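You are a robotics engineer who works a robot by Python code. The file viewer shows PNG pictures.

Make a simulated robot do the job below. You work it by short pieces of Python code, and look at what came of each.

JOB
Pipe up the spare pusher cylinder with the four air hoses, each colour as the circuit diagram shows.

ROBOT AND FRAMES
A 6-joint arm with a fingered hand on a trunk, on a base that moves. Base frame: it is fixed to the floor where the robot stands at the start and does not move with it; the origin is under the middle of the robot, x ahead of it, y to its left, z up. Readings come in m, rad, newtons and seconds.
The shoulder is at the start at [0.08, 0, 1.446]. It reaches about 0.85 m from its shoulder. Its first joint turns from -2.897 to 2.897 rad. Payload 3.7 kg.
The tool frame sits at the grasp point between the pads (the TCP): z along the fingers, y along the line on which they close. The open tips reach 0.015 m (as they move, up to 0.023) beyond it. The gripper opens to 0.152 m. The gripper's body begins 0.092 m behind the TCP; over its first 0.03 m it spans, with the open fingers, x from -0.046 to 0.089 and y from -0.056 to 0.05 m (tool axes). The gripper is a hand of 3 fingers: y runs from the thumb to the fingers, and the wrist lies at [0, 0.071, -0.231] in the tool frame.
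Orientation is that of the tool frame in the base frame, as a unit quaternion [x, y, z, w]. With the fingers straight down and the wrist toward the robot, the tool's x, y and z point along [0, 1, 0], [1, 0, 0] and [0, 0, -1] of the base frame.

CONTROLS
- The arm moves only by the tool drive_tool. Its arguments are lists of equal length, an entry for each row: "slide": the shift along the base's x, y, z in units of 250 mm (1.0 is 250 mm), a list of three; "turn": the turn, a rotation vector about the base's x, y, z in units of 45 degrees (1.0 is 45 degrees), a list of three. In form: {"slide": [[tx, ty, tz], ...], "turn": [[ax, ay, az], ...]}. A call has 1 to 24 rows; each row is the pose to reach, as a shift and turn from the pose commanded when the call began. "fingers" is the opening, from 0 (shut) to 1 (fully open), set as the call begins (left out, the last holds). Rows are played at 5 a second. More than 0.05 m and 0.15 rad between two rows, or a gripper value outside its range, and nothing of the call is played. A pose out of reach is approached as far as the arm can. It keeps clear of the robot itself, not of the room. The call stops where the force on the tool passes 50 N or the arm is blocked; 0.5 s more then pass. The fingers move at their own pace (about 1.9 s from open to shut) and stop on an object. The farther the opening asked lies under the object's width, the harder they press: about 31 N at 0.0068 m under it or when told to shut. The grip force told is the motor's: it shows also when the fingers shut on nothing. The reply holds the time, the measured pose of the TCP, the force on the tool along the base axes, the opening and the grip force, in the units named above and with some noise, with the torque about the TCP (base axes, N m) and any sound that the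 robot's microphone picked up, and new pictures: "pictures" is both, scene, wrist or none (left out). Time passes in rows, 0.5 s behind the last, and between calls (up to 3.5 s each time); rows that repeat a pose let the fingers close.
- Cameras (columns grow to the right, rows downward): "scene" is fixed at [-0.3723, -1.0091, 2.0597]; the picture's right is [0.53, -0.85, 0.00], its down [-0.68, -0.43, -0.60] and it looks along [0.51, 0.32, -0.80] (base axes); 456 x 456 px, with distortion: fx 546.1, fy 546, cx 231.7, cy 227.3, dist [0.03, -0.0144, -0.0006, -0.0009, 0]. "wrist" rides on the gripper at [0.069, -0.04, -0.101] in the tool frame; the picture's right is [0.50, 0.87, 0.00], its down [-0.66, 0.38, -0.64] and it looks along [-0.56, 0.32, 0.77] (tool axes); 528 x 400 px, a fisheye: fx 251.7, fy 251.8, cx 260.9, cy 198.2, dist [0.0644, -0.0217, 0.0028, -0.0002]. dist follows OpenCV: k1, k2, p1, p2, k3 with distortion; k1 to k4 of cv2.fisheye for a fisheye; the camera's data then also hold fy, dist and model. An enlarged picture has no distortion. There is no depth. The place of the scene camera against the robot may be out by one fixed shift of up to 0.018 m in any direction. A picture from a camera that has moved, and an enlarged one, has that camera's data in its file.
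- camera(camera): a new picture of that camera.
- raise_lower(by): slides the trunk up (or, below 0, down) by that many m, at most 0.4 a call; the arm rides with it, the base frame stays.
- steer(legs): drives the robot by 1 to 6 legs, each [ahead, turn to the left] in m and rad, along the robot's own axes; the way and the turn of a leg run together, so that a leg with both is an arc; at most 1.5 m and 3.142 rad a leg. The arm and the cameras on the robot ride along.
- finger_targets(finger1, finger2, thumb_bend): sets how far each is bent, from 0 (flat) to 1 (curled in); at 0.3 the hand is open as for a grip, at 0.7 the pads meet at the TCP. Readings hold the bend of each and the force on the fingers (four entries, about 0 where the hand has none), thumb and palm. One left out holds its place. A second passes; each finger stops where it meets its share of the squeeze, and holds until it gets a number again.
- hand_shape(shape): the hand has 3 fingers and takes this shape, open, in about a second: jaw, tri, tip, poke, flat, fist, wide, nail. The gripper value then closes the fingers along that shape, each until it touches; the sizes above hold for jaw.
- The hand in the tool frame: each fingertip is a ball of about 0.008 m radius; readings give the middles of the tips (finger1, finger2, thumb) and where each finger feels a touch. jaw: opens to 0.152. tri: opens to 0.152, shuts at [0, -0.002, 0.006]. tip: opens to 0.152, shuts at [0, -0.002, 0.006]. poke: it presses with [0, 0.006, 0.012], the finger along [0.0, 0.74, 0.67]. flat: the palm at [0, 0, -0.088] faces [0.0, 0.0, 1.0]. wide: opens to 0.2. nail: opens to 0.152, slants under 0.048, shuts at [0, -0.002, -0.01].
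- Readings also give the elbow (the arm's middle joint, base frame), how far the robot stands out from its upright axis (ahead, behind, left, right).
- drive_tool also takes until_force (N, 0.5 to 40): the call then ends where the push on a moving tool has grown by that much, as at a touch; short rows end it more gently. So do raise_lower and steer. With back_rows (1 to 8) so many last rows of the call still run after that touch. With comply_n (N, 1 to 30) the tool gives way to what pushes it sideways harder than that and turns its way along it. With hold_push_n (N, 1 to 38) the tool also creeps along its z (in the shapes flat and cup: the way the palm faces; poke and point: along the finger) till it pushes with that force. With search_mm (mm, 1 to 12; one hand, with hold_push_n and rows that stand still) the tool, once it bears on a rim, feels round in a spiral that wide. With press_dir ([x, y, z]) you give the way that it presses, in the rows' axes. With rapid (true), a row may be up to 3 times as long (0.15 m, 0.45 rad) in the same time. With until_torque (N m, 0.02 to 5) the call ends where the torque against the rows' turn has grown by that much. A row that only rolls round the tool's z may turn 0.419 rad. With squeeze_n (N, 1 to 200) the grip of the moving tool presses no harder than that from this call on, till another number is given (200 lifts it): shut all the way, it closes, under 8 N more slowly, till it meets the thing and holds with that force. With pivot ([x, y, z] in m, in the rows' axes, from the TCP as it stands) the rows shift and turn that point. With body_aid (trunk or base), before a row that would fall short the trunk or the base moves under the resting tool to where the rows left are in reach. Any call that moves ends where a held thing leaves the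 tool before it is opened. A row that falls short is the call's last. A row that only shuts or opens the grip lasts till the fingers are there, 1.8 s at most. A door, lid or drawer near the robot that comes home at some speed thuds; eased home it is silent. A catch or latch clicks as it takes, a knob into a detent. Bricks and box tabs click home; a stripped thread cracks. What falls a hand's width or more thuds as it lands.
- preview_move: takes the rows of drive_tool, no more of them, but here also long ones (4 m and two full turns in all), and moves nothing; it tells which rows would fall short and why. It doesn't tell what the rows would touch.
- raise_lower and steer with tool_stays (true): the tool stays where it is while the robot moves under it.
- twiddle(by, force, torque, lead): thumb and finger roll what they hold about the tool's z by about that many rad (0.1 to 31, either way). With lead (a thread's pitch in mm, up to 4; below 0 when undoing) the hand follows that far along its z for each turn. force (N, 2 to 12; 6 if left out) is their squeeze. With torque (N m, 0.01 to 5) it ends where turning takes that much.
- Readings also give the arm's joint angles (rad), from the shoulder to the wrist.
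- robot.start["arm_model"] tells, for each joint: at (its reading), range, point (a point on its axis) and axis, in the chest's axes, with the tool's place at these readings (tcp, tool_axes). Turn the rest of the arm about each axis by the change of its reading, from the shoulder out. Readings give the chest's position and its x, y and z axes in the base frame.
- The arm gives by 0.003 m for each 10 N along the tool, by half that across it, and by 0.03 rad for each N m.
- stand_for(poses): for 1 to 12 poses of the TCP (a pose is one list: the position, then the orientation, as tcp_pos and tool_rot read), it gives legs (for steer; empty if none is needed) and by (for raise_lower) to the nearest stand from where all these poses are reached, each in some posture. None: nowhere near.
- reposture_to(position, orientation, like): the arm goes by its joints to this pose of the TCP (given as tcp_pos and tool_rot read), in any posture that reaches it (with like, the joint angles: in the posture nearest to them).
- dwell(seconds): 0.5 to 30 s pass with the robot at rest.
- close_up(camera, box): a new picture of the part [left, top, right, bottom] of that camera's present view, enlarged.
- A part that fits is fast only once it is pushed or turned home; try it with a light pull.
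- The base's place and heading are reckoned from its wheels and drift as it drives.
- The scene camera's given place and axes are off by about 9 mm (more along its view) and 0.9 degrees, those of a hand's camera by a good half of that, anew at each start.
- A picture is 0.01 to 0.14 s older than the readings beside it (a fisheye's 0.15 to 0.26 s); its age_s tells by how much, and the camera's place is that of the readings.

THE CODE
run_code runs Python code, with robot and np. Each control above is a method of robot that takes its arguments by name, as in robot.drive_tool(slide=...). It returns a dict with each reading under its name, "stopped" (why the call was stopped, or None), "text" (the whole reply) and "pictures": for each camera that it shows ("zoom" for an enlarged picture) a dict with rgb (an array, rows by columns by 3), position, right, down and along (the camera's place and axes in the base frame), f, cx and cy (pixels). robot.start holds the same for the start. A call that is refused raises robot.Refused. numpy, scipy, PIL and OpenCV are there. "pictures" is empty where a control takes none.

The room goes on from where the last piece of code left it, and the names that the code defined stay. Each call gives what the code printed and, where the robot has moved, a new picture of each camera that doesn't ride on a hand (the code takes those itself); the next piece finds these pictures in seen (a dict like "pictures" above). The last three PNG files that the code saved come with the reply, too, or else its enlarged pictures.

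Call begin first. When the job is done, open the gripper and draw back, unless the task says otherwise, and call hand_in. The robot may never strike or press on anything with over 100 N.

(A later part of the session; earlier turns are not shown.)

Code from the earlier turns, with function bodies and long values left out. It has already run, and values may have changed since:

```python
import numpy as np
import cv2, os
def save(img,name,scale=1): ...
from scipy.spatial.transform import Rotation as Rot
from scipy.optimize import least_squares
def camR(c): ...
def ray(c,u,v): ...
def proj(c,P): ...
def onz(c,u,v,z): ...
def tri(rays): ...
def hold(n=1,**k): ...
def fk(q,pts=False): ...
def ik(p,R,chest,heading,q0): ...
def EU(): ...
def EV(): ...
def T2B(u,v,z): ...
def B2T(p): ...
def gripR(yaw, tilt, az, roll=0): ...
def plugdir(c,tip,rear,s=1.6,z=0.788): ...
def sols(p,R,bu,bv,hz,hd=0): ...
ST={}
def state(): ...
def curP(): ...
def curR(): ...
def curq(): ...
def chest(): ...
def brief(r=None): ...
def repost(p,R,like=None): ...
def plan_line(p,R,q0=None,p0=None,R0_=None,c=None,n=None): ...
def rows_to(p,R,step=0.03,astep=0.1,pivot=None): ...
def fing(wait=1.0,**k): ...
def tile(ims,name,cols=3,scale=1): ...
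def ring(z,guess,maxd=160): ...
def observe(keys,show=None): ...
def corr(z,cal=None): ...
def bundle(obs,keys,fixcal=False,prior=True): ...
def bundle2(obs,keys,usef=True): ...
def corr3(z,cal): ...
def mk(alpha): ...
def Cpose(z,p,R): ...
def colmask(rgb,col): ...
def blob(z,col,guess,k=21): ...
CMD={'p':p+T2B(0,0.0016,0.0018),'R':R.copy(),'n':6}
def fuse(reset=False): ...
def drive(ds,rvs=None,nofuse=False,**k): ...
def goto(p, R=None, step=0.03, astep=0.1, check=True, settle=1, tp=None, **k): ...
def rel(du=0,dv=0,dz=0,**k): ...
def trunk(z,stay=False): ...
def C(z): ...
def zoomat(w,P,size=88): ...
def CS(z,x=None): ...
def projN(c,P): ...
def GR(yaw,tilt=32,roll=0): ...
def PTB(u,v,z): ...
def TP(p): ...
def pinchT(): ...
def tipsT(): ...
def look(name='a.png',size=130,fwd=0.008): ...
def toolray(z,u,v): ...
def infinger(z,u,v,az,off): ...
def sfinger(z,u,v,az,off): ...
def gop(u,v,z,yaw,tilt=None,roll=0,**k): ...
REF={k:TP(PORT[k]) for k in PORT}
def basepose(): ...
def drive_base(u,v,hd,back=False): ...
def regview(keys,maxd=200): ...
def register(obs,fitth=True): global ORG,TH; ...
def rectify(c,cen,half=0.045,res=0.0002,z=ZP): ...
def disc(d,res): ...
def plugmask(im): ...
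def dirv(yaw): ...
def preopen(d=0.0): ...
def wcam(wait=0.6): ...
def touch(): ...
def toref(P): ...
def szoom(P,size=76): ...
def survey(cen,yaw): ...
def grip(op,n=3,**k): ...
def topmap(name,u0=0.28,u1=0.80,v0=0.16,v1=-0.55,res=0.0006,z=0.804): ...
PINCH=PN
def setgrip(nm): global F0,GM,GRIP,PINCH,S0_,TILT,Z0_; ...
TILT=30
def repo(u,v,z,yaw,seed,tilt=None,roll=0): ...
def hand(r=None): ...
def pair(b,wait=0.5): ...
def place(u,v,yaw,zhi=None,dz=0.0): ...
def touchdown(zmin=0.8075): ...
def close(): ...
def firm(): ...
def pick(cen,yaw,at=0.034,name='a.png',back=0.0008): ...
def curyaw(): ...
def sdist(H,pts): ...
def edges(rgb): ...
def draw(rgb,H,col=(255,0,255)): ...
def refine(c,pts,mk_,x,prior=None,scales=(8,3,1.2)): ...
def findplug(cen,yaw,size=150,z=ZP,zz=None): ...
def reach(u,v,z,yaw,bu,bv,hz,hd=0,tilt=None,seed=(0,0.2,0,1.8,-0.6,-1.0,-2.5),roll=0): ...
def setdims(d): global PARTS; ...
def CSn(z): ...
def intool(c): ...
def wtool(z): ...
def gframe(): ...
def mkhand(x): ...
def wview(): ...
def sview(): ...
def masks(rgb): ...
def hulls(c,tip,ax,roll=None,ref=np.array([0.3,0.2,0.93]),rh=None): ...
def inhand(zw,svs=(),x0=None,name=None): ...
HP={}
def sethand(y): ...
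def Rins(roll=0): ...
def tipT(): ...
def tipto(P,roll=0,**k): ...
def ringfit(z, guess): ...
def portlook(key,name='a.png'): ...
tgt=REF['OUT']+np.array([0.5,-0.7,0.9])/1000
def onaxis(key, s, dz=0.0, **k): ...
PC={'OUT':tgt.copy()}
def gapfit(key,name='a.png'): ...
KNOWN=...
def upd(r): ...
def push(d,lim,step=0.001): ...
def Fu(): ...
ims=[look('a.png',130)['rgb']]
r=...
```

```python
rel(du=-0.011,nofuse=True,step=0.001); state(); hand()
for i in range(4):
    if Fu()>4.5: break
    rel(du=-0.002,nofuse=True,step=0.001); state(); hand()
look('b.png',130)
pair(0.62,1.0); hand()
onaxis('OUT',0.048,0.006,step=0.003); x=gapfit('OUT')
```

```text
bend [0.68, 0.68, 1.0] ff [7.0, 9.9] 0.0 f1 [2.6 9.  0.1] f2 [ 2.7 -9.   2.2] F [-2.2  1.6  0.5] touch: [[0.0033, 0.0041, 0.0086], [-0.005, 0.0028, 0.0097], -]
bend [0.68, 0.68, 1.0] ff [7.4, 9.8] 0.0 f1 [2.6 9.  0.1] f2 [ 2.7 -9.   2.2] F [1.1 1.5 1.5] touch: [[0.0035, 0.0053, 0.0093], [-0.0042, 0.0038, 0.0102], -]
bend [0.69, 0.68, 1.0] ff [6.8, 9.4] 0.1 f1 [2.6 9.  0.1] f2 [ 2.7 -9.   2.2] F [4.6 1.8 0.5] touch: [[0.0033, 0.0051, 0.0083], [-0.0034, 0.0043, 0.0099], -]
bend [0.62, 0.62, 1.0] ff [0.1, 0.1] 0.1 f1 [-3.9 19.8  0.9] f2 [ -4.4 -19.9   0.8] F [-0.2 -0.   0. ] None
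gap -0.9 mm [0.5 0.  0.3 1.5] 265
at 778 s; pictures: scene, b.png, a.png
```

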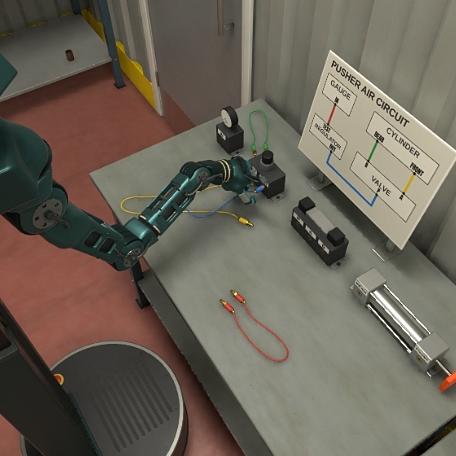

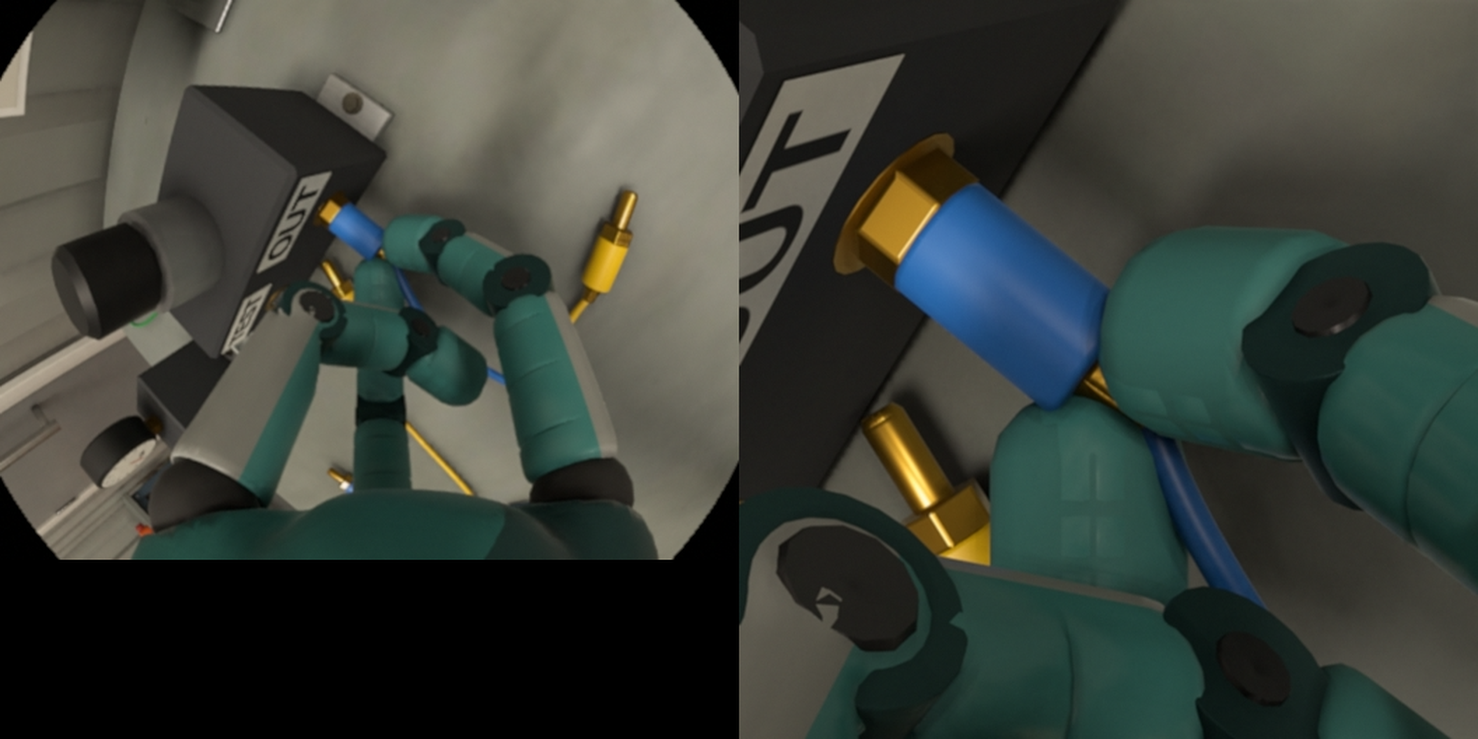

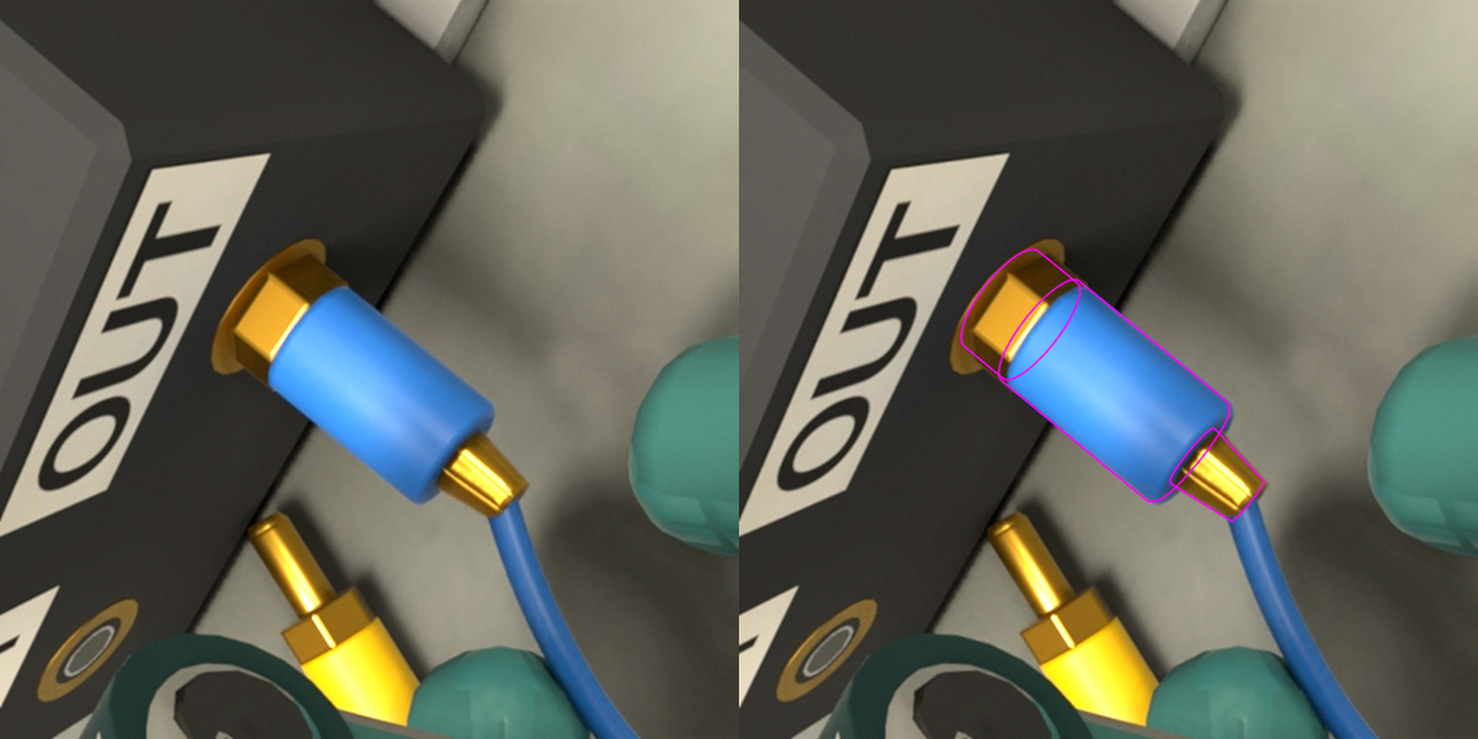

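```python
rel(dz=0.04,du=-0.015,step=0.01)
gop(0.55,-0.2,0.97,-20); gop(0.45,0.05,1.02,-15); state()
topmap('a.png',0.30,0.80,0.16,-0.55,0.0005)
```

```text
at 784 s; pictures: scene, a.png
```

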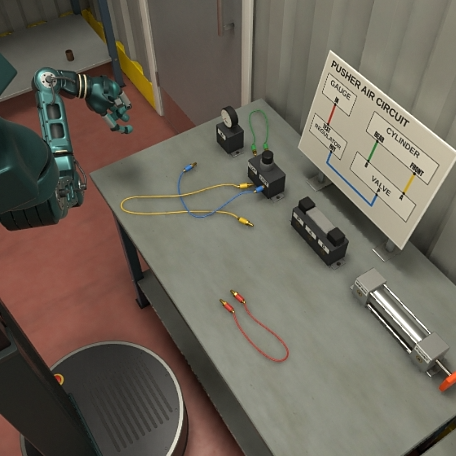

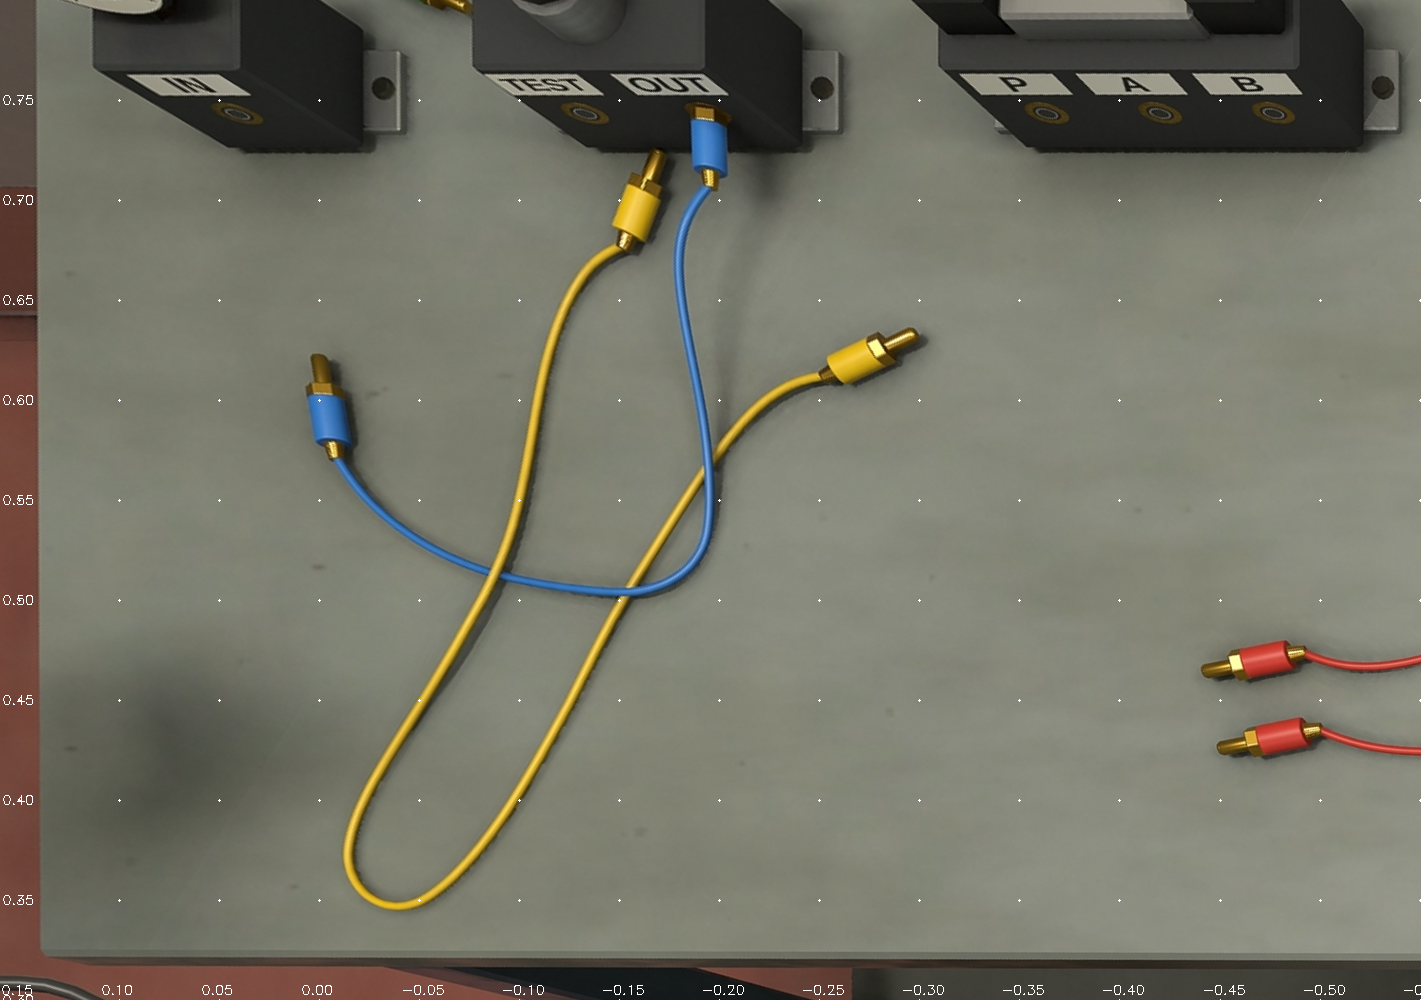

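```python
bu,bv,hd=basepose()
for hz in (1.25,1.30,1.34):
    print(hz,'pick',reach(0.615,-0.265,0.81,-65,bu,bv,hz,hd))
    for key in ('A','P'):
        for roll in (0,12):
            print('    ',key,roll,reach(0.71,REF[key][1],0.845,0,bu,bv,hz,hd,seed=(0.3,0.4,0,1.4,-2.5,0.6,-0.6),roll=roll),'| pre',reach(0.62,REF[key][1],0.89,0,bu,bv,hz,hd,seed=(0.3,0.4,0,1.4,-2.5,0.6,-0.6),roll=roll))
```

```text
1.25 pick [-0.47  0.59  1.1  -1.23 -1.66 -1.67] e=0.000 el=0.99
     A 0 [ 0.26  0.44  1.5  -2.81  0.76 -0.33] e=0.000 el=0.96 | pre [ 0.32  0.22  1.98 -2.81  0.96 -0.28] e=0.012 el=0.92
     A 12 [ 0.34  0.47  1.44 -2.6   0.78 -0.32] e=0.000 el=0.96 | pre [ 0.41  0.23  1.93 -2.62  0.96 -0.23] e=0.015 el=0.93
     P 0 [ 0.17  0.41  1.54 -2.86  0.74 -0.25] e=0.010 el=0.95 | pre [ 0.21  0.19  2.02 -2.86  0.96 -0.21] e=0.015 el=0.92
     P 12 [ 0.22  0.43  1.51 -2.76  0.76 -0.15] e=0.000 el=0.95 | pre [ 0.27  0.2   1.99 -2.78  0.96 -0.09] e=0.011 el=0.92
1.3 pick [-0.47  0.62  0.87 -1.22 -1.59 -1.47] e=0.000 el=1.04
     A 0 [ 0.26  0.42  1.35 -2.73  0.59 -0.43] e=0.000 el=1.00 | pre [ 0.32  0.19  1.87 -2.78  0.89 -0.34] e=0.000 el=0.97
     A 12 [ 0.34  0.45  1.28 -2.48  0.63 -0.47] e=0.000 el=1.01 | pre [ 0.42  0.22  1.81 -2.58  0.92 -0.31] e=0.000 el=0.97
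     P 0 [ 0.16  0.39  1.39 -2.86  0.57 -0.28] e=0.005 el=1.00 | pre [ 0.2   0.16  1.9  -2.86  0.86 -0.24] e=0.009 el=0.97
     P 12 [ 0.22  0.4   1.36 -2.67  0.59 -0.27] e=0.000 el=1.00 | pre [ 0.27  0.18  1.88 -2.74  0.88 -0.15] e=0.000 el=0.97
1.34 pick [-0.47  0.7   0.53 -1.22 -1.51 -1.24] e=0.000 el=1.10
     A 0 [ 0.26  0.42  1.19 -2.61  0.46 -0.57] e=0.000 el=1.04 | pre [ 0.32  0.16  1.75 -2.72  0.75 -0.42] e=0.000 el=1.01
     A 12 [ 0.34  0.46  1.12 -2.32  0.52 -0.67] e=0.000 el=1.05 | pre [ 0.42  0.19  1.69 -2.51  0.8  -0.42] e=0.000 el=1.01
     P 0 [ 0.14  0.39  1.25 -2.86  0.43 -0.3 ] e=0.001 el=1.04 | pre [ 0.19  0.12  1.79 -2.86  0.71 -0.27] e=0.005 el=1.01
     P 12 [ 0.22  0.41  1.2  -2.53  0.46 -0.43] e=0.000 el=1.04 | pre [ 0.27  0.14  1.76 -2.68  0.75 -0.24] e=0.000 el=1.01
at 784 s; pictures: none, as the robot has not moved
```

```python
trunk(1.28)
gop(0.55,-0.15,0.95,-40); gop(0.60,-0.24,0.88,-62)
ok,yaw=pick((0.623,-0.276),-63,at=0.035,back=0.0008)
if ok:
    rel(dz=0.02,step=0.008); firm(); zw=wview(); y=inhand(zw,name='b.png'); sethand(y)
```

```text
plug tip [ 634.4 -301.8] yaw -64.9 score 2377 inliers 351
bend [0.63, 0.63, 1.0] ff [1.5, 0.1] 0.0 f1 [-2.8 17.5 -0.3] f2 [ -3.6 -18.2   0.3] F [-0.  -0.   2.3] touch: [[0.0152, 0.0138, 0.0147], -, -]
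down at [ 0.6195 -0.27    0.8122]
STOPPED stopped in row 1: the held thing left the tool; the commanded pose is now the measured one
bend [0.62, 0.63, 0.99] ff [1.5, 0.6] 0.0 f1 [-3.7 20.5  0.6] f2 [ -1.1 -17.7  -0.1] F [0.6 0.3 2.9] touch: [[0.016, 0.0149, 0.0146], [-0.0143, 0.0147, 0.0157], -]
bend [0.65, 0.66, 1.0] ff [0.9, 0.7] 0.1 f1 [-1.2 15.1 -0.1] f2 [ -0.1 -12.4   1.3] F [-0.3  0.1 -0.3] touch: [[0.0093, 0.0113, 0.0103], [-0.0064, 0.0081, 0.0078], -]
bend [0.65, 0.66, 1.0] ff [6.9, 3.8] 0.0 f1 [ 1.1 13.   2.7] f2 [ -0.1 -12.2   1.1] F [-1.4  0.8  3.6] touch: [[0.008, 0.0088, 0.0126], [-0.0076, 0.008, 0.0101], -]
bend [0.65, 0.66, 1.0] ff [3.6, 3.2] 0.1 f1 [ 1.  12.9  4.1] f2 [ -0.1 -12.2   1.1] F [ 0.2 -0.1 -0. ] touch: [[0.0068, 0.0091, 0.0116], [-0.0071, 0.0077, 0.0108], -]
held True
bend [0.64, 0.7, 1.0] ff [10.4, 10.5] 0.1 f1 [-0.6 15.4  2.8] f2 [ 3.8 -7.3 -2.1] F [ 0.5 -0.1 -0.3] touch: [[0.0092, 0.0087, 0.0104], [-0.0031, 0.0078, 0.0098], -]
in hand: tip fwd 36.4 right 4.4 up -3.9  yaw(right) 1.7 pitch(up) -1.5 [-0.06 -0.02 55.31 -0.11] [493]
at 811 s; pictures: scene, a.png, b.png
```

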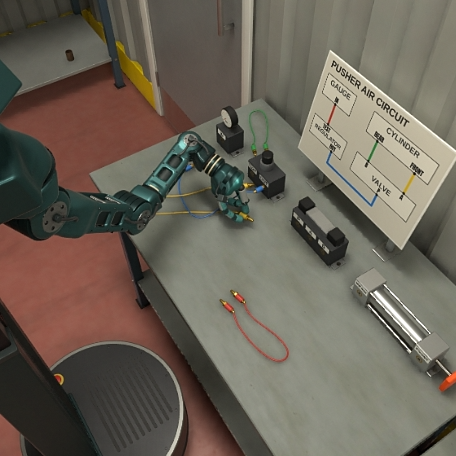

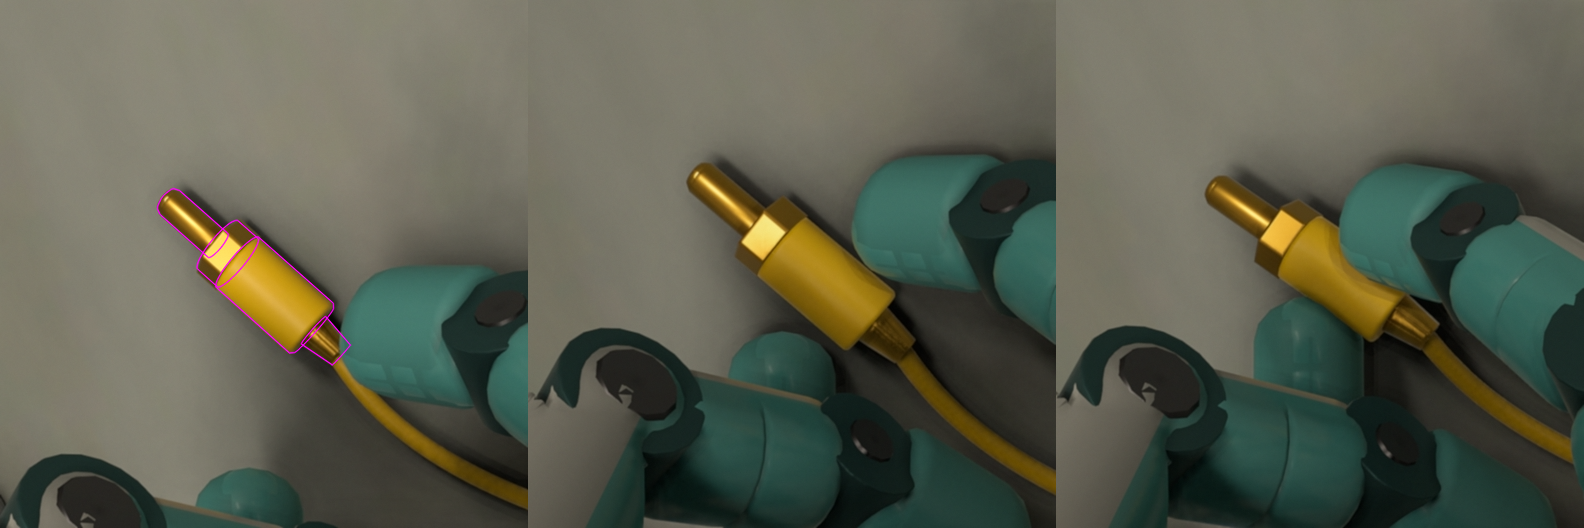

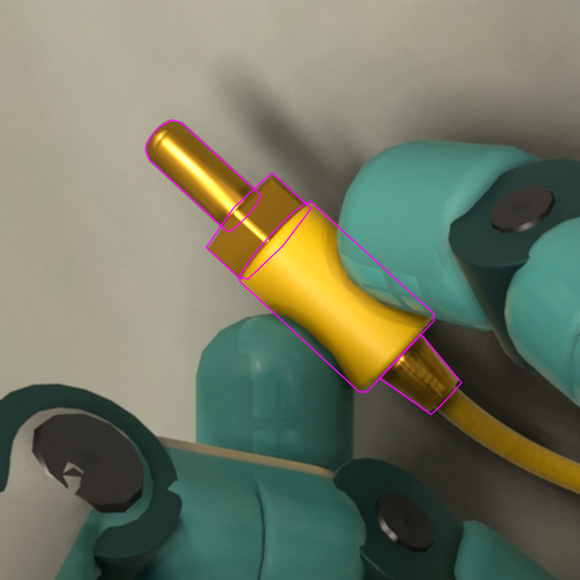

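```python
def repo(u,v,z,yaw,seed,tilt=None,roll=0,go=True):
    R=GR(yaw,TILT if tilt is None else tilt,roll); p=PTB(u,v,z)-R@PINCH; c,h=chest(); q,e=ik(p,R,c,h,seed); assert e<1e-3,(q,e)
    q0=curq(); Rz=Rot.from_euler('z',h).as_matrix(); path=np.array([TP(c+Rz@fk(q0+(q-q0)*s)[0]) for s in np.linspace(0,1,21)])
    print('q',q.round(2),'joint path u',path[:,0].min().round(3),path[:,0].max().round(3),'v',path[:,1].min().round(3),path[:,1].max().round(3),'z',path[:,2].min().round(3),path[:,2].max().round(3))
    if go: repost(p,R,q); CMD['p']=p; CMD['R']=R; CMD['n']=3; fuse(); brief()
def brief(r=None):
    r=r or ST
    print('t',r['time'],'pinch',pinchT(),'F',B2T(np.array(r.get('mean force',r['ft_force']))).round(1),'q',r['joint angles'],'stop',r['stopped'],'chestz',r['chest position'][2])
gop(0.58,-0.33,0.84,-40,step=0.01); trunk(1.34); gop(0.58,-0.36,0.88,-22,step=0.01); brief()
repo(0.60,-0.42,0.88,0,(0.4,0.19,0,1.69,-2.51,0.8,-0.42),roll=8,go=False)
```

```text
t 815.6 pinch [ 0.5799 -0.3607  0.8801] F [ 0.   0.4 -0.4] q [-0.105, 0.044, 0.0, 1.866, -0.66, -0.852, -2.484] stop None chestz 1.3394
q [ 0.36  0.11  0.    1.77 -2.6   0.76 -0.4 ] joint path u 0.583 0.673 v -0.421 -0.362 z 0.889 1.036
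at 816 s; pictures: scene
```

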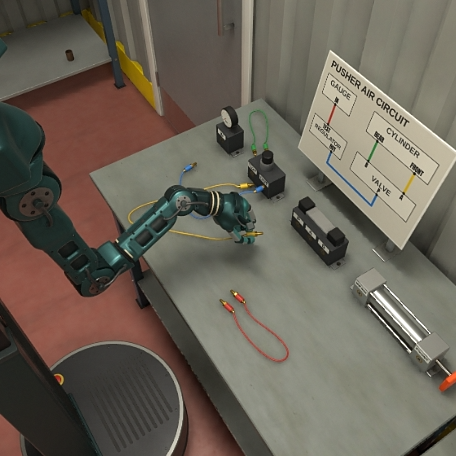

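```python
repo(0.60,-0.42,0.88,0,(0.4,0.19,0,1.69,-2.51,0.8,-0.42),roll=8); hand()
def portlook(key,name='a.png',r0=0.00965):
    w=wcam(); z=zoomat(w,PTB(*REF[key]),100); oT,P,r=ringfit(z,REF[key]); im=np.clip(z['rgb']*1.6,0,255).astype(np.uint8)
    if P is None: print('no ring'); save(im,name); return None
    byz=oT+(P-oT)*(REF[key][2]-oT[2])/(P[2]-oT[2]); bys=oT+(P-oT)*r0/r
    print('port by plane',((P-REF[key])*1000).round(1),'r %.2f'%(r*1000),'| by height',((byz-REF[key])*1000).round(1),'| by size',((bys-REF[key])*1000).round(1))
    cv2.circle(im,tuple(int(round(a)) for a in proj(C(z),PTB(*P))),2,(255,0,0),-1)
    save(draw(im,hulls(C(z),CMD['p']+CMD['R']@HP['tip'],CMD['R']@HP['ax'])),name,1.3)
    return bys,byz,P
def lineup(key,roll=0):
    global tgt
    zw=wview(); y=inhand(zw,x0=HP['y'],name='b.png'); sethand(y)
    tipto(REF[key]+[-0.045,0,0.008],roll,step=0.01); tipto(REF[key]+[-0.022,0,0],roll,step=0.005); e1=portlook(key)
    tipto(e1[0]+[-0.013,0,0],roll,step=0.004); e2=portlook(key); brief()
    tgt=e2[0]*0.8+e2[1]*0.2; PC[key]=tgt.copy(); print('tgt-ref',((tgt-REF[key])*1000).round(1))
lineup('A',8)
```

```text
q [ 0.36  0.11  0.    1.77 -2.6   0.76 -0.4 ] joint path u 0.583 0.673 v -0.421 -0.362 z 0.889 1.036
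Traceback (most recent call last):
  File "code84", line 2, in <module>
    repo(0.60,-0.42,0.88,0,(0.4,0.19,0,1.69,-2.51,0.8,-0.42),roll=8); hand()
    ~~~~^^^^^^^^^^^^^^^^^^^^^^^^^^^^^^^^^^^^^^^^^^^^^^^^^^^^^^^^^^^^
  File "code83", line 6, in repo
    if go: repost(p,R,q); CMD['p']=p; CMD['R']=R; CMD['n']=3; fuse(); brief()
           ~~~~~~^^^^^^^
  File "code9", line 22, in repost
    return upd(robot.reposture_to(**k))
               ~~~~~~~~~~~~~~~~~~^^^^^
Refused: it found no way there; nothing moved
at 816 s; pictures: scene
```

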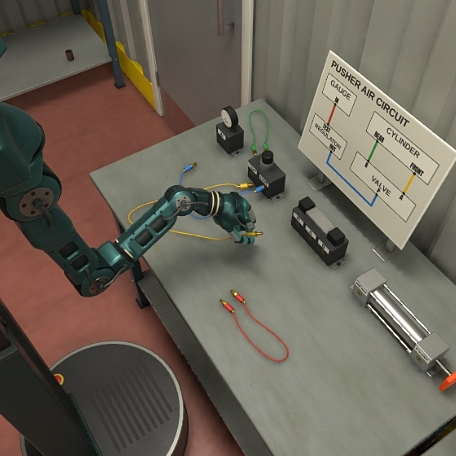

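```python
def steer(legs,stay=True):
    k=dict(tool_stays=True) if stay else {}
    r=upd(robot.steer(legs=[[float(a),float(np.radians(b))] for a,b in legs],**k)); fuse(True); brief(); print('base',np.round(basepose(),3)); return r
bu,bv,hd=basepose()
for hz in (1.22,1.27): print(reach(0.71,REF['A'][1],0.845,0,0.03,-0.48,hz,-90,seed=(-1.7,0.5,0,1.2,-0.5,-0.6,-2.6)))
trunk(1.26,stay=True); brief()
r=steer([[0,-93-hd]]); hand()
```

```text
[-1.81  0.75  1.04 -0.39 -0.62 -2.74] e=0.000 el=0.99
[-1.81  0.75  0.85 -0.53 -0.45 -2.57] e=0.000 el=1.05
t 817.5 pinch [ 0.5803 -0.3609  0.8806] F [ 0.   0.4 -0.4] q [-0.106, 0.126, 0.0, 2.082, -0.546, -1.1, -2.684] stop None chestz 1.2606
t 831.3 pinch [ 0.5807 -0.3386  0.8792] F [ 0.   0.4 -0.4] q [-1.925, 0.386, 0.0, 1.684, -0.747, -1.07, -2.454] stop None chestz 1.2606
base [  0.035  -0.335 -90.486]
bend [0.64, 0.7, 1.0] ff [10.2, 11.3] 0.0 f1 [-1.1 14.8  2.9] f2 [ 3.8 -7.3 -2.1] F [ 0.   0.4 -0.4] touch: [[0.01, 0.0094, 0.0101], [-0.0021, 0.0068, 0.0105], -]
at 831 s; pictures: scene
```

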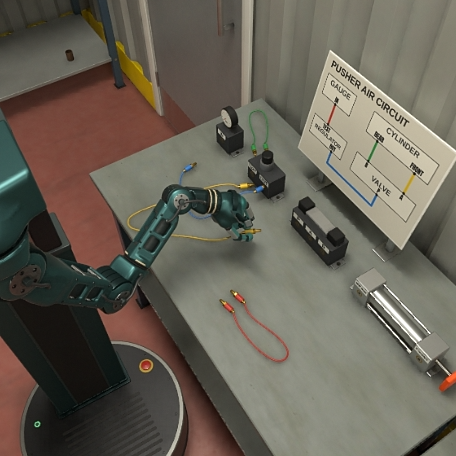

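```python
steer([[0.14,0]],stay=False)
gop(0.61,-0.47,0.88,-5); o,ims=regview(['OUT','P','A','B'],150)
gop(0.61,-0.40,0.89,-8); o2,ims2=regview(['OUT','P','A','B'],150)
tile(ims+ims2,'a.png',4); print([k for k,_ in o+o2])
```

```text
t 833.3 pinch [ 0.5792 -0.4744  0.8807] F [ 0.   0.4 -0.4] q [-1.923, 0.386, 0.0, 1.684, -0.745, -1.07, -2.454] stop None chestz 1.2626
base [  0.033  -0.474 -90.715]
['OUT', 'P', 'A', 'B', 'P', 'A']
at 837 s; pictures: scene, a.png
```

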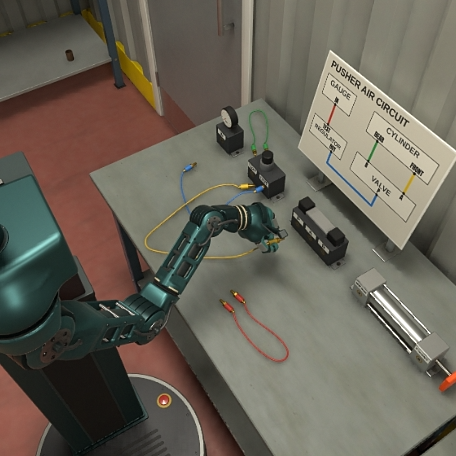

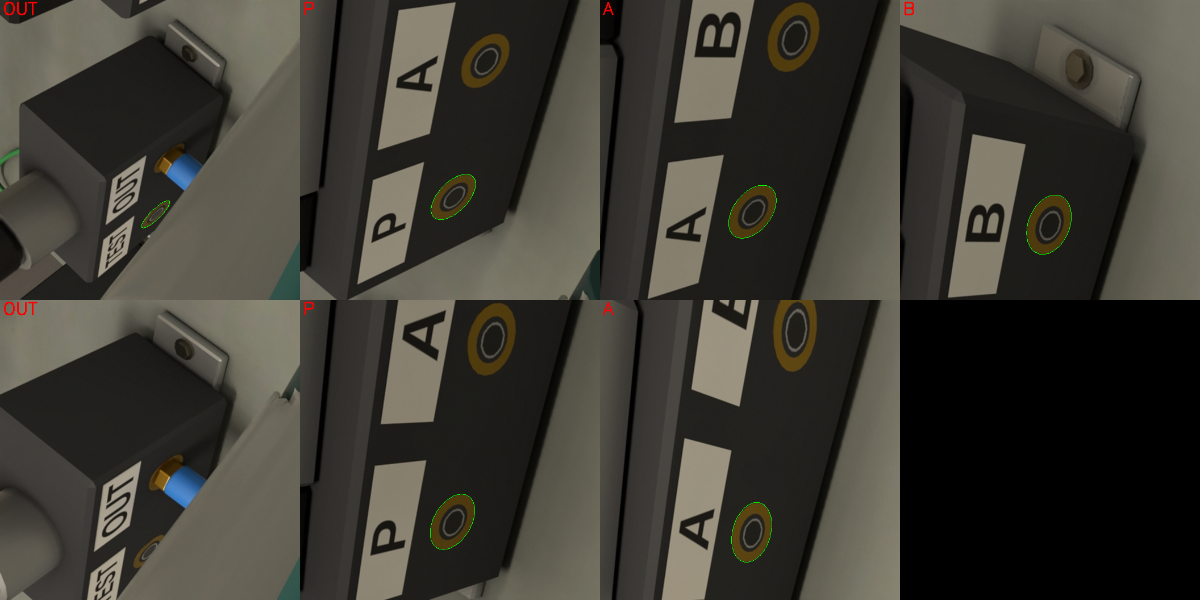

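```python
o[0]=('TEST',o[0][1]); register(o+o2)
def portlook(key,name='a.png',r0=0.00965):
    w=wcam(); z=zoomat(w,PTB(*REF[key]),100); oT,P,r=ringfit(z,REF[key]); im=np.clip(z['rgb']*1.6,0,255).astype(np.uint8)
    if P is None: print('no ring'); save(im,name); return None
    byz=oT+(P-oT)*(REF[key][2]-oT[2])/(P[2]-oT[2]); bys=oT+(P-oT)*r0/r
    print('port by plane',((P-REF[key])*1000).round(1),'r %.2f'%(r*1000),'| by height',((byz-REF[key])*1000).round(1),'| by size',((bys-REF[key])*1000).round(1))
    cv2.circle(im,tuple(int(round(a)) for a in proj(C(z),PTB(*P))),2,(255,0,0),-1)
    save(draw(im,hulls(C(z),CMD['p']+CMD['R']@HP['tip'],CMD['R']@HP['ax'])),name,1.3)
    return bys,byz,P
def lineup(key,roll=0):
    global tgt
    tipto(REF[key]+[-0.045,0,0.008],roll,step=0.01)
    zw=wview(); y=inhand(zw,x0=HP['y'],name='b.png'); sethand(y)
    tipto(REF[key]+[-0.022,0,0],roll,step=0.005); e1=portlook(key)
    tipto(e1[0]+[-0.013,0,0],roll,step=0.004); e2=portlook(key); brief()
    tgt=e2[0]*0.8+e2[1]*0.2; PC[key]=tgt.copy(); print('tgt-ref',((tgt-REF[key])*1000).round(1))
lineup('A')
```

```text
registered [-0.0008  0.0175  0.0192] res [('TEST', 0.4), ('P', 0.5), ('A', 0.8), ('B', 0.9), ('P', 0.9), ('A', 0.6)] base [  0.031  -0.478 -91.813]
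in hand: tip fwd 36.7 right 4.8 up -3.4  yaw(right) 2.9 pitch(up) 0.5 [-0.04 -0.01 55.3  -0.1 ] [490]
port by plane [ 0.  -2.8  4.8] r 9.12 | by height [ 2.4 -0.2  0. ] | by size [ 3.5  0.9 -2.2]
port by plane [ 0. -4.  7.] r 8.98 | by height [ 2.8 -0.3  0. ] | by size [ 3.5  0.6 -1.7]
t 843.2 pinch [ 0.6771 -0.4347  0.844 ] F [ 0.4  0.1 -0. ] q [-1.836, 0.625, 0.0, 1.14, -0.311, -0.583, -2.815] stop None chestz 1.2599
tgt-ref [ 3.4  0.4 -1.4]
at 843 s; pictures: scene, b.png, a.png
```

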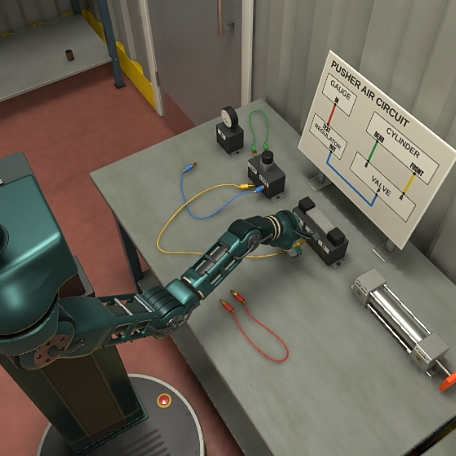

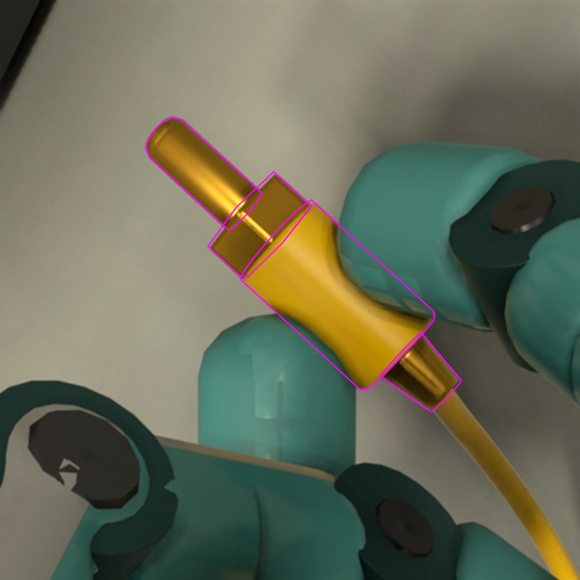

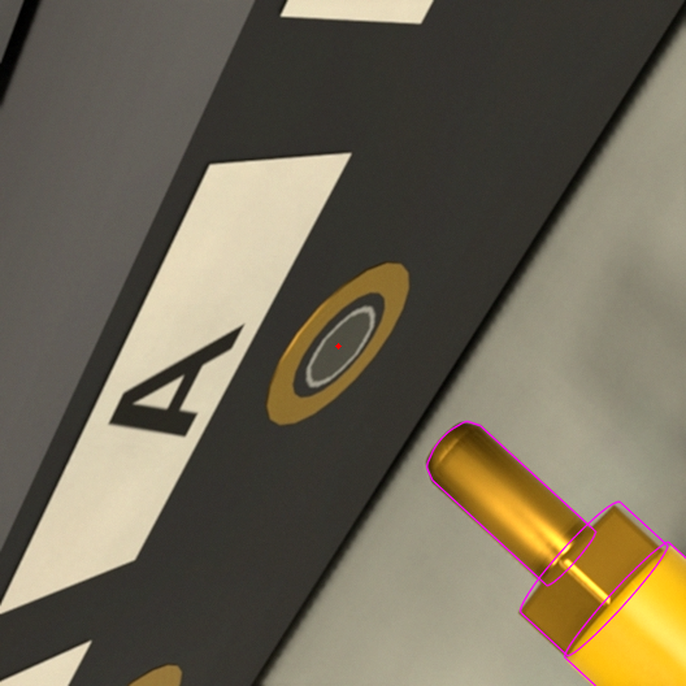

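```python
def enter(roll=0):
    tipto(tgt+[-0.004,0,0],roll,step=0.003); state()
    r=push(0.012,5); ims=[look('a.png',130)['rgb']]
    ok=not r['stopped'] and Fu()>-6.5
    if ok:
        r=push(0.006,7); ims.append(look('a.png',130)['rgb'])
    tile(ims,'a.png',2,1.3); return ok
print(enter())
```

```text
pinch read [-35.8   3.    3.6] stopped in row 9: the force on the tool changed by as much a
bend [0.64, 0.7, 1.0] ff [10.3, 11.4] 0.0 f1 [-1.1 14.8  2.9] f2 [ 3.8 -7.3 -2.1] F [-0.1  0.3 -0.2] touch: [[0.0106, 0.0081, 0.0094], [-0.0033, 0.0069, 0.0101], -]
False
at 848 s; pictures: scene, a.png
```

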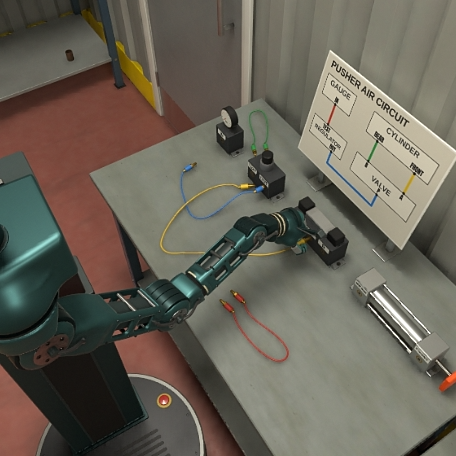

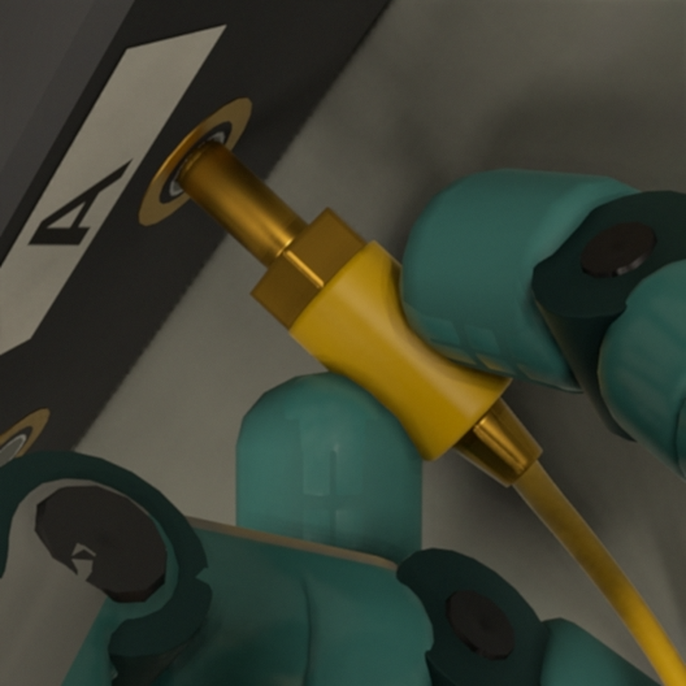

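```python
def ringarc(z,c,guess,H):
    im=cv2.GaussianBlur(z['rgb'].astype(np.float32),(0,0),1.0); s=im[...,0]-im[...,2]
    m=((s>22)&(im[...,2]<0.55*im[...,0])&(im[...,1]>0.55*im[...,0])).astype(np.uint8); m=cv2.morphologyEx(m,cv2.MORPH_CLOSE,np.ones((3,3),np.uint8))
    cs,_=cv2.findContours(m,cv2.RETR_EXTERNAL,cv2.CHAIN_APPROX_NONE); pts=np.vstack([q[:,0,:] for q in cs]).astype(float)
    pts=pts[sdist(H,pts)[0]>5]; oT=TP(c['position']); DT=np.array([B2T(ray(c,*p)[1]) for p in pts]); X=oT+DT*((guess[0]-oT[0])/DT[:,0])[:,None]
    best=max([(np.exp(-((np.hypot(X[:,1]-guess[1]-a,X[:,2]-guess[2]-b)-0.00965)/0.0005)**2).sum(),a,b) for a in np.arange(-.005,.0051,.0005) for b in np.arange(-.006,.0061,.0005)])
    x=np.array([guess[1]+best[1],guess[2]+best[2],0.00965])
    for tol in (0.0012,0.0006):
        k=np.abs(np.hypot(X[:,1]-x[0],X[:,2]-x[1])-x[2])<tol
        x=least_squares(lambda x:(np.hypot(X[k,1]-x[0],X[k,2]-x[1])-x[2])*1000,x,loss='soft_l1',f_scale=0.1).x
    return oT,np.array([guess[0],x[0],x[1]]),x[2],k.sum()
def contactlook(name='a.png'):
    z=wview(); y=inhand(z,x0=HP['y']); c=Cpose(z,z['Pt'],z['Rt']); tp,ax=mkhand(y); T=TP(CMD['p']+CMD['R']@tp); H=hulls(c,PTB(*T),CMD['R']@ax)
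    oT,P,r,n=ringarc(z,c,tgt,H); Ps=oT+(P-oT)*0.00965/r
    Tp=oT+(T-oT)*(Ps[0]-oT[0])/(T[0]-oT[0])
    print('ring r %.2f n %d'%(r*1000,n),'tip-ring by size',((T-Ps)*1000).round(1),'| if tip is on the face',((Tp-Ps)*1000).round(1),'Fu %.1f'%Fu())
    im=draw(np.clip(z['rgb']*1.6,0,255).astype(np.uint8),H)
    for Q,col in ((Ps,(255,0,0)),(T,(0,255,0))): cv2.circle(im,tuple(int(round(a)) for a in proj(c,PTB(*Q))),2,col,-1)
    save(im[:330,:330],name,2.6); return T-Ps,Tp-Ps,y
for i in range(5):
    if Fu()<-1.5: break
    drive([EU()*0.0007]*2,nofuse=True); state(); print(Fu())
contactlook()
```

```text
-1.0026873749848768
-0.29080889601516774
0.19308925605195923
-1.2851858335129767
-2.0651689252654766
in hand: tip fwd 36.1 right 0.9 up -11.4  yaw(right) -3.2 pitch(up) -12.7 [ 0.16  0.06 52.05 -0.09] [440]
ring r 9.47 n 136 tip-ring by size [ 3.4  2.6 -4.9] | if tip is on the face [ 0.  -4.   7.6] Fu -2.4
at 854 s; pictures: scene, a.png
```

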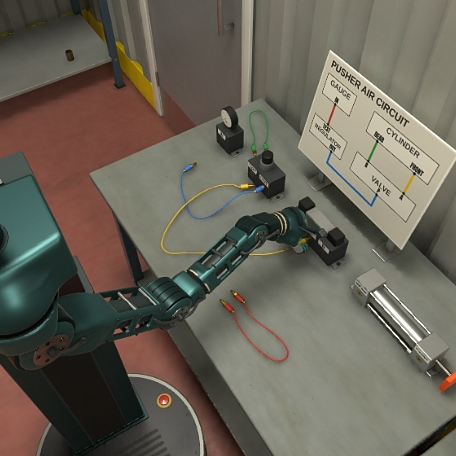

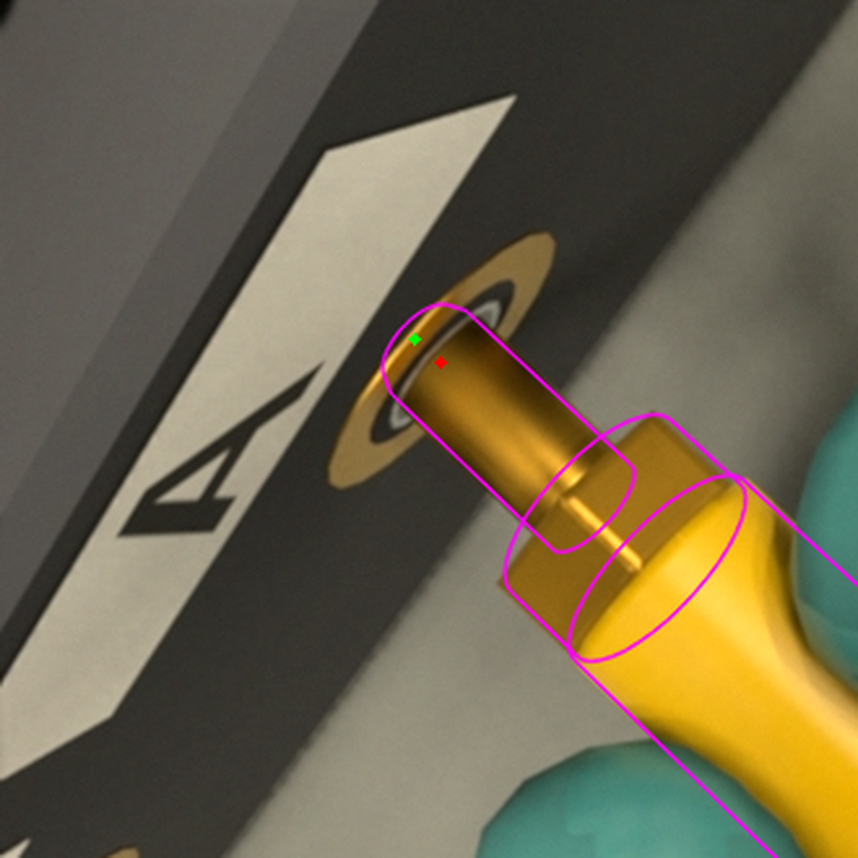

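```python
ims=[]
for i in range(3):
    r=push(0.004,7); ims.append(look('a.png',130)['rgb'])
    if r['stopped'] or Fu()<-7: break
tile(ims,'a.png',3)
```

```text
pinch read [-30.3   3.1   4.3] 
bend [0.64, 0.7, 1.0] ff [9.2, 10.4] 0.0 f1 [-1.1 14.8  2.9] f2 [ 2.9 -8.4 -0.8] F [-4.8  0.4  0.2] touch: [[0.0081, 0.0084, 0.0097], [-0.0043, 0.0067, 0.0091], -]
pinch read [-26.4   3.    2.8] 
bend [0.64, 0.7, 1.0] ff [9.4, 10.7] 0.1 f1 [-1.1 14.8  2.9] f2 [ 2.9 -8.4 -0.8] F [-4.9  0.1 -0.1] touch: [[0.0089, 0.0082, 0.0104], [-0.0039, 0.007, 0.0098], -]
pinch read [-24.7   2.1   3. ] 
bend [0.64, 0.7, 1.0] ff [9.3, 10.3] 0.0 f1 [-1.1 14.8  2.9] f2 [ 2.9 -8.4 -0.8] F [-10.2  -0.3   0.1] touch: [[0.0104, 0.0087, 0.0096], [-0.0033, 0.0067, 0.0103], -]
at 861 s; pictures: scene, a.png
```

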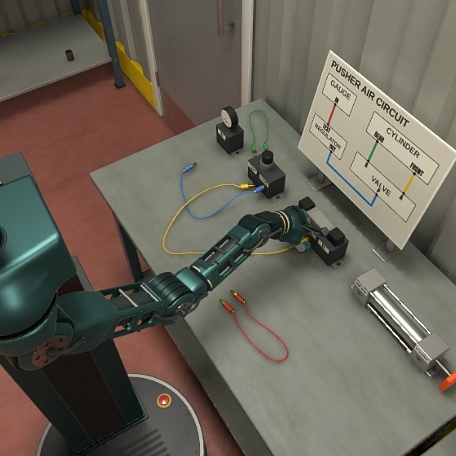

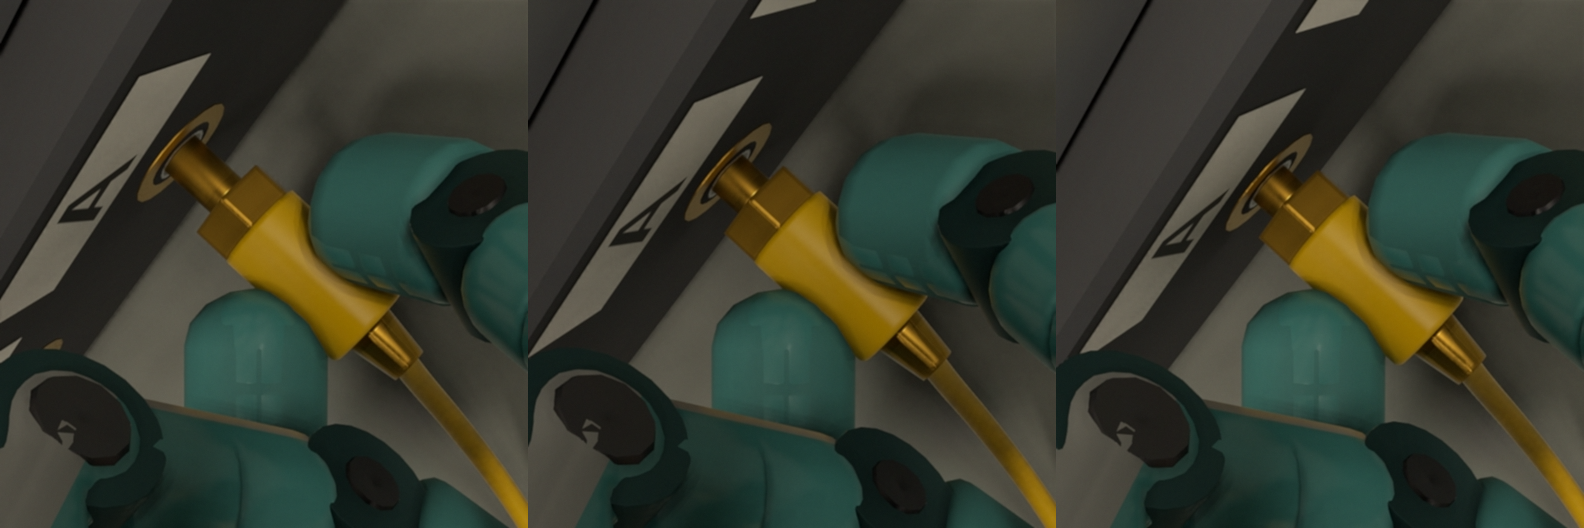

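```python
HEARD=[]
def upd(r):
    if 'tcp_pos' in r:
        ST.update({k:v for k,v in r.items() if k!='pictures'})
        for l in r['text'].split('\n'):
            if l.split(':')[0] not in KNOWN and not l.startswith('stopped'): print('   >>>',l); HEARD.append(l)
    return r
def onaxis(key,s,dz=0.0,roll=0,**k): return goto(PTB(*(PC[key]+[-s,0,dz])),GR(0,TILT,roll),tp=PINCH,**k)
def seat(key,roll=0):
    rel(du=max(Fu(),-12)*0.00045,nofuse=True,step=0.001); state()
    drive([[0,0,0]],nofuse=True,squeeze_n=30); pair(0.615,1.0); hand()
    onaxis(key,0.050,0.003,roll,step=0.004); x=gapfit(key,'b.png'); gap=x[0]/1000
    if not(-0.002<gap<0.009): print('odd gap'); return False
    onaxis(key,gap+0.0395,0.0,roll,step=0.003); pair(0.66); pair(0.70); hand()
    ims=[look('a.png',130)['rgb']]; HEARD.clear(); snap=False
    for i in range(8):
        r=push(0.003,9)
        snap=any('snap' in h for h in HEARD)
        if snap:
            r=push(0.002,9); break
        if Fu()<-24: break
    ims.append(look('a.png',130)['rgb'])
    rel(du=Fu()*0.0005,nofuse=True,step=0.001); state()
    if snap:
        for i in range(6):
            if Fu()>4.0: break
            rel(du=-0.0015,nofuse=True,step=0.001); state()
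        print('pull %.1f N'%Fu())
    ims.append(look('a.png',130)['rgb']); tile(ims,'a.png',3)
    pair(0.615,1.0); onaxis(key,0.048,0.006,roll,step=0.003); gapfit(key,'c.png')
    return snap
print(seat('A'))
```

```text
bend [0.61, 0.61, 0.99] ff [0.0, 0.1] 0.0 f1 [-5.  22.3 -0.1] f2 [ -5.  -21.3  -0.3] F [-0.2 -0.3 -0.1] None
gap 4.7 mm [-0.   0.2  0.6 -0.2] 330
bend [0.69, 0.69, 1.0] ff [8.1, 7.7] 0.0 f1 [3.1 9.2 1.1] f2 [ 3.  -9.4  1.5] F [-2.5  0.7 -0.1] touch: [[0.0029, 0.0048, 0.0081], [-0.003, 0.0055, 0.0093], -]
pinch read [-43.6   0.7   0.5] 
bend [0.69, 0.69, 1.0] ff [8.3, 7.4] 0.1 f1 [3.1 9.2 1.1] f2 [ 3.  -9.4  1.5] F [-6.8 -0.3  0.2] touch: [[0.0031, 0.0052, 0.0083], [-0.0033, 0.005, 0.0084], -]
pinch read [-43.6   1.    1.1] 
bend [0.69, 0.69, 1.0] ff [8.8, 8.0] 0.0 f1 [3.1 9.2 1.1] f2 [ 3.  -9.4  1.5] F [-10.7  -0.1   0.4] touch: [[0.0032, 0.0053, 0.009], [-0.0028, 0.0049, 0.0088], -]
pinch read [-41.4  -0.2   0.4] 
bend [0.69, 0.69, 1.0] ff [8.6, 8.7] 0.1 f1 [3.1 9.2 1.1] f2 [ 3.  -9.4  1.5] F [-13.8  -0.   -0.1] touch: [[0.0039, 0.0046, 0.0095], [-0.0026, 0.0046, 0.0089], -]
   >>> heard: snap
pinch read [-36.6   0.6  -0.4] 
bend [0.69, 0.68, 1.0] ff [9.3, 8.6] 0.0 f1 [3.1 9.2 1.1] f2 [ 2.8 -9.3  0.6] F [-11.3  -0.    0.2] touch: [[0.0049, 0.0039, 0.0098], [-0.0048, 0.0033, 0.0096], -]
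pinch read [-36.    1.    0.1] 
bend [0.69, 0.68, 1.0] ff [10.4, 10.8] 0.0 f1 [3.1 9.2 1.1] f2 [ 2.8 -9.3  0.6] F [-16.1   0.7   0.9] touch: [[0.0042, 0.0022, 0.0101], [-0.0062, 0.0027, 0.01], -]
pull 4.6 N
gap -0.2 mm [-0.3  0.2  1.2 -0.1] 274
True
at 889 s; pictures: scene, b.png, a.png, c.png
```

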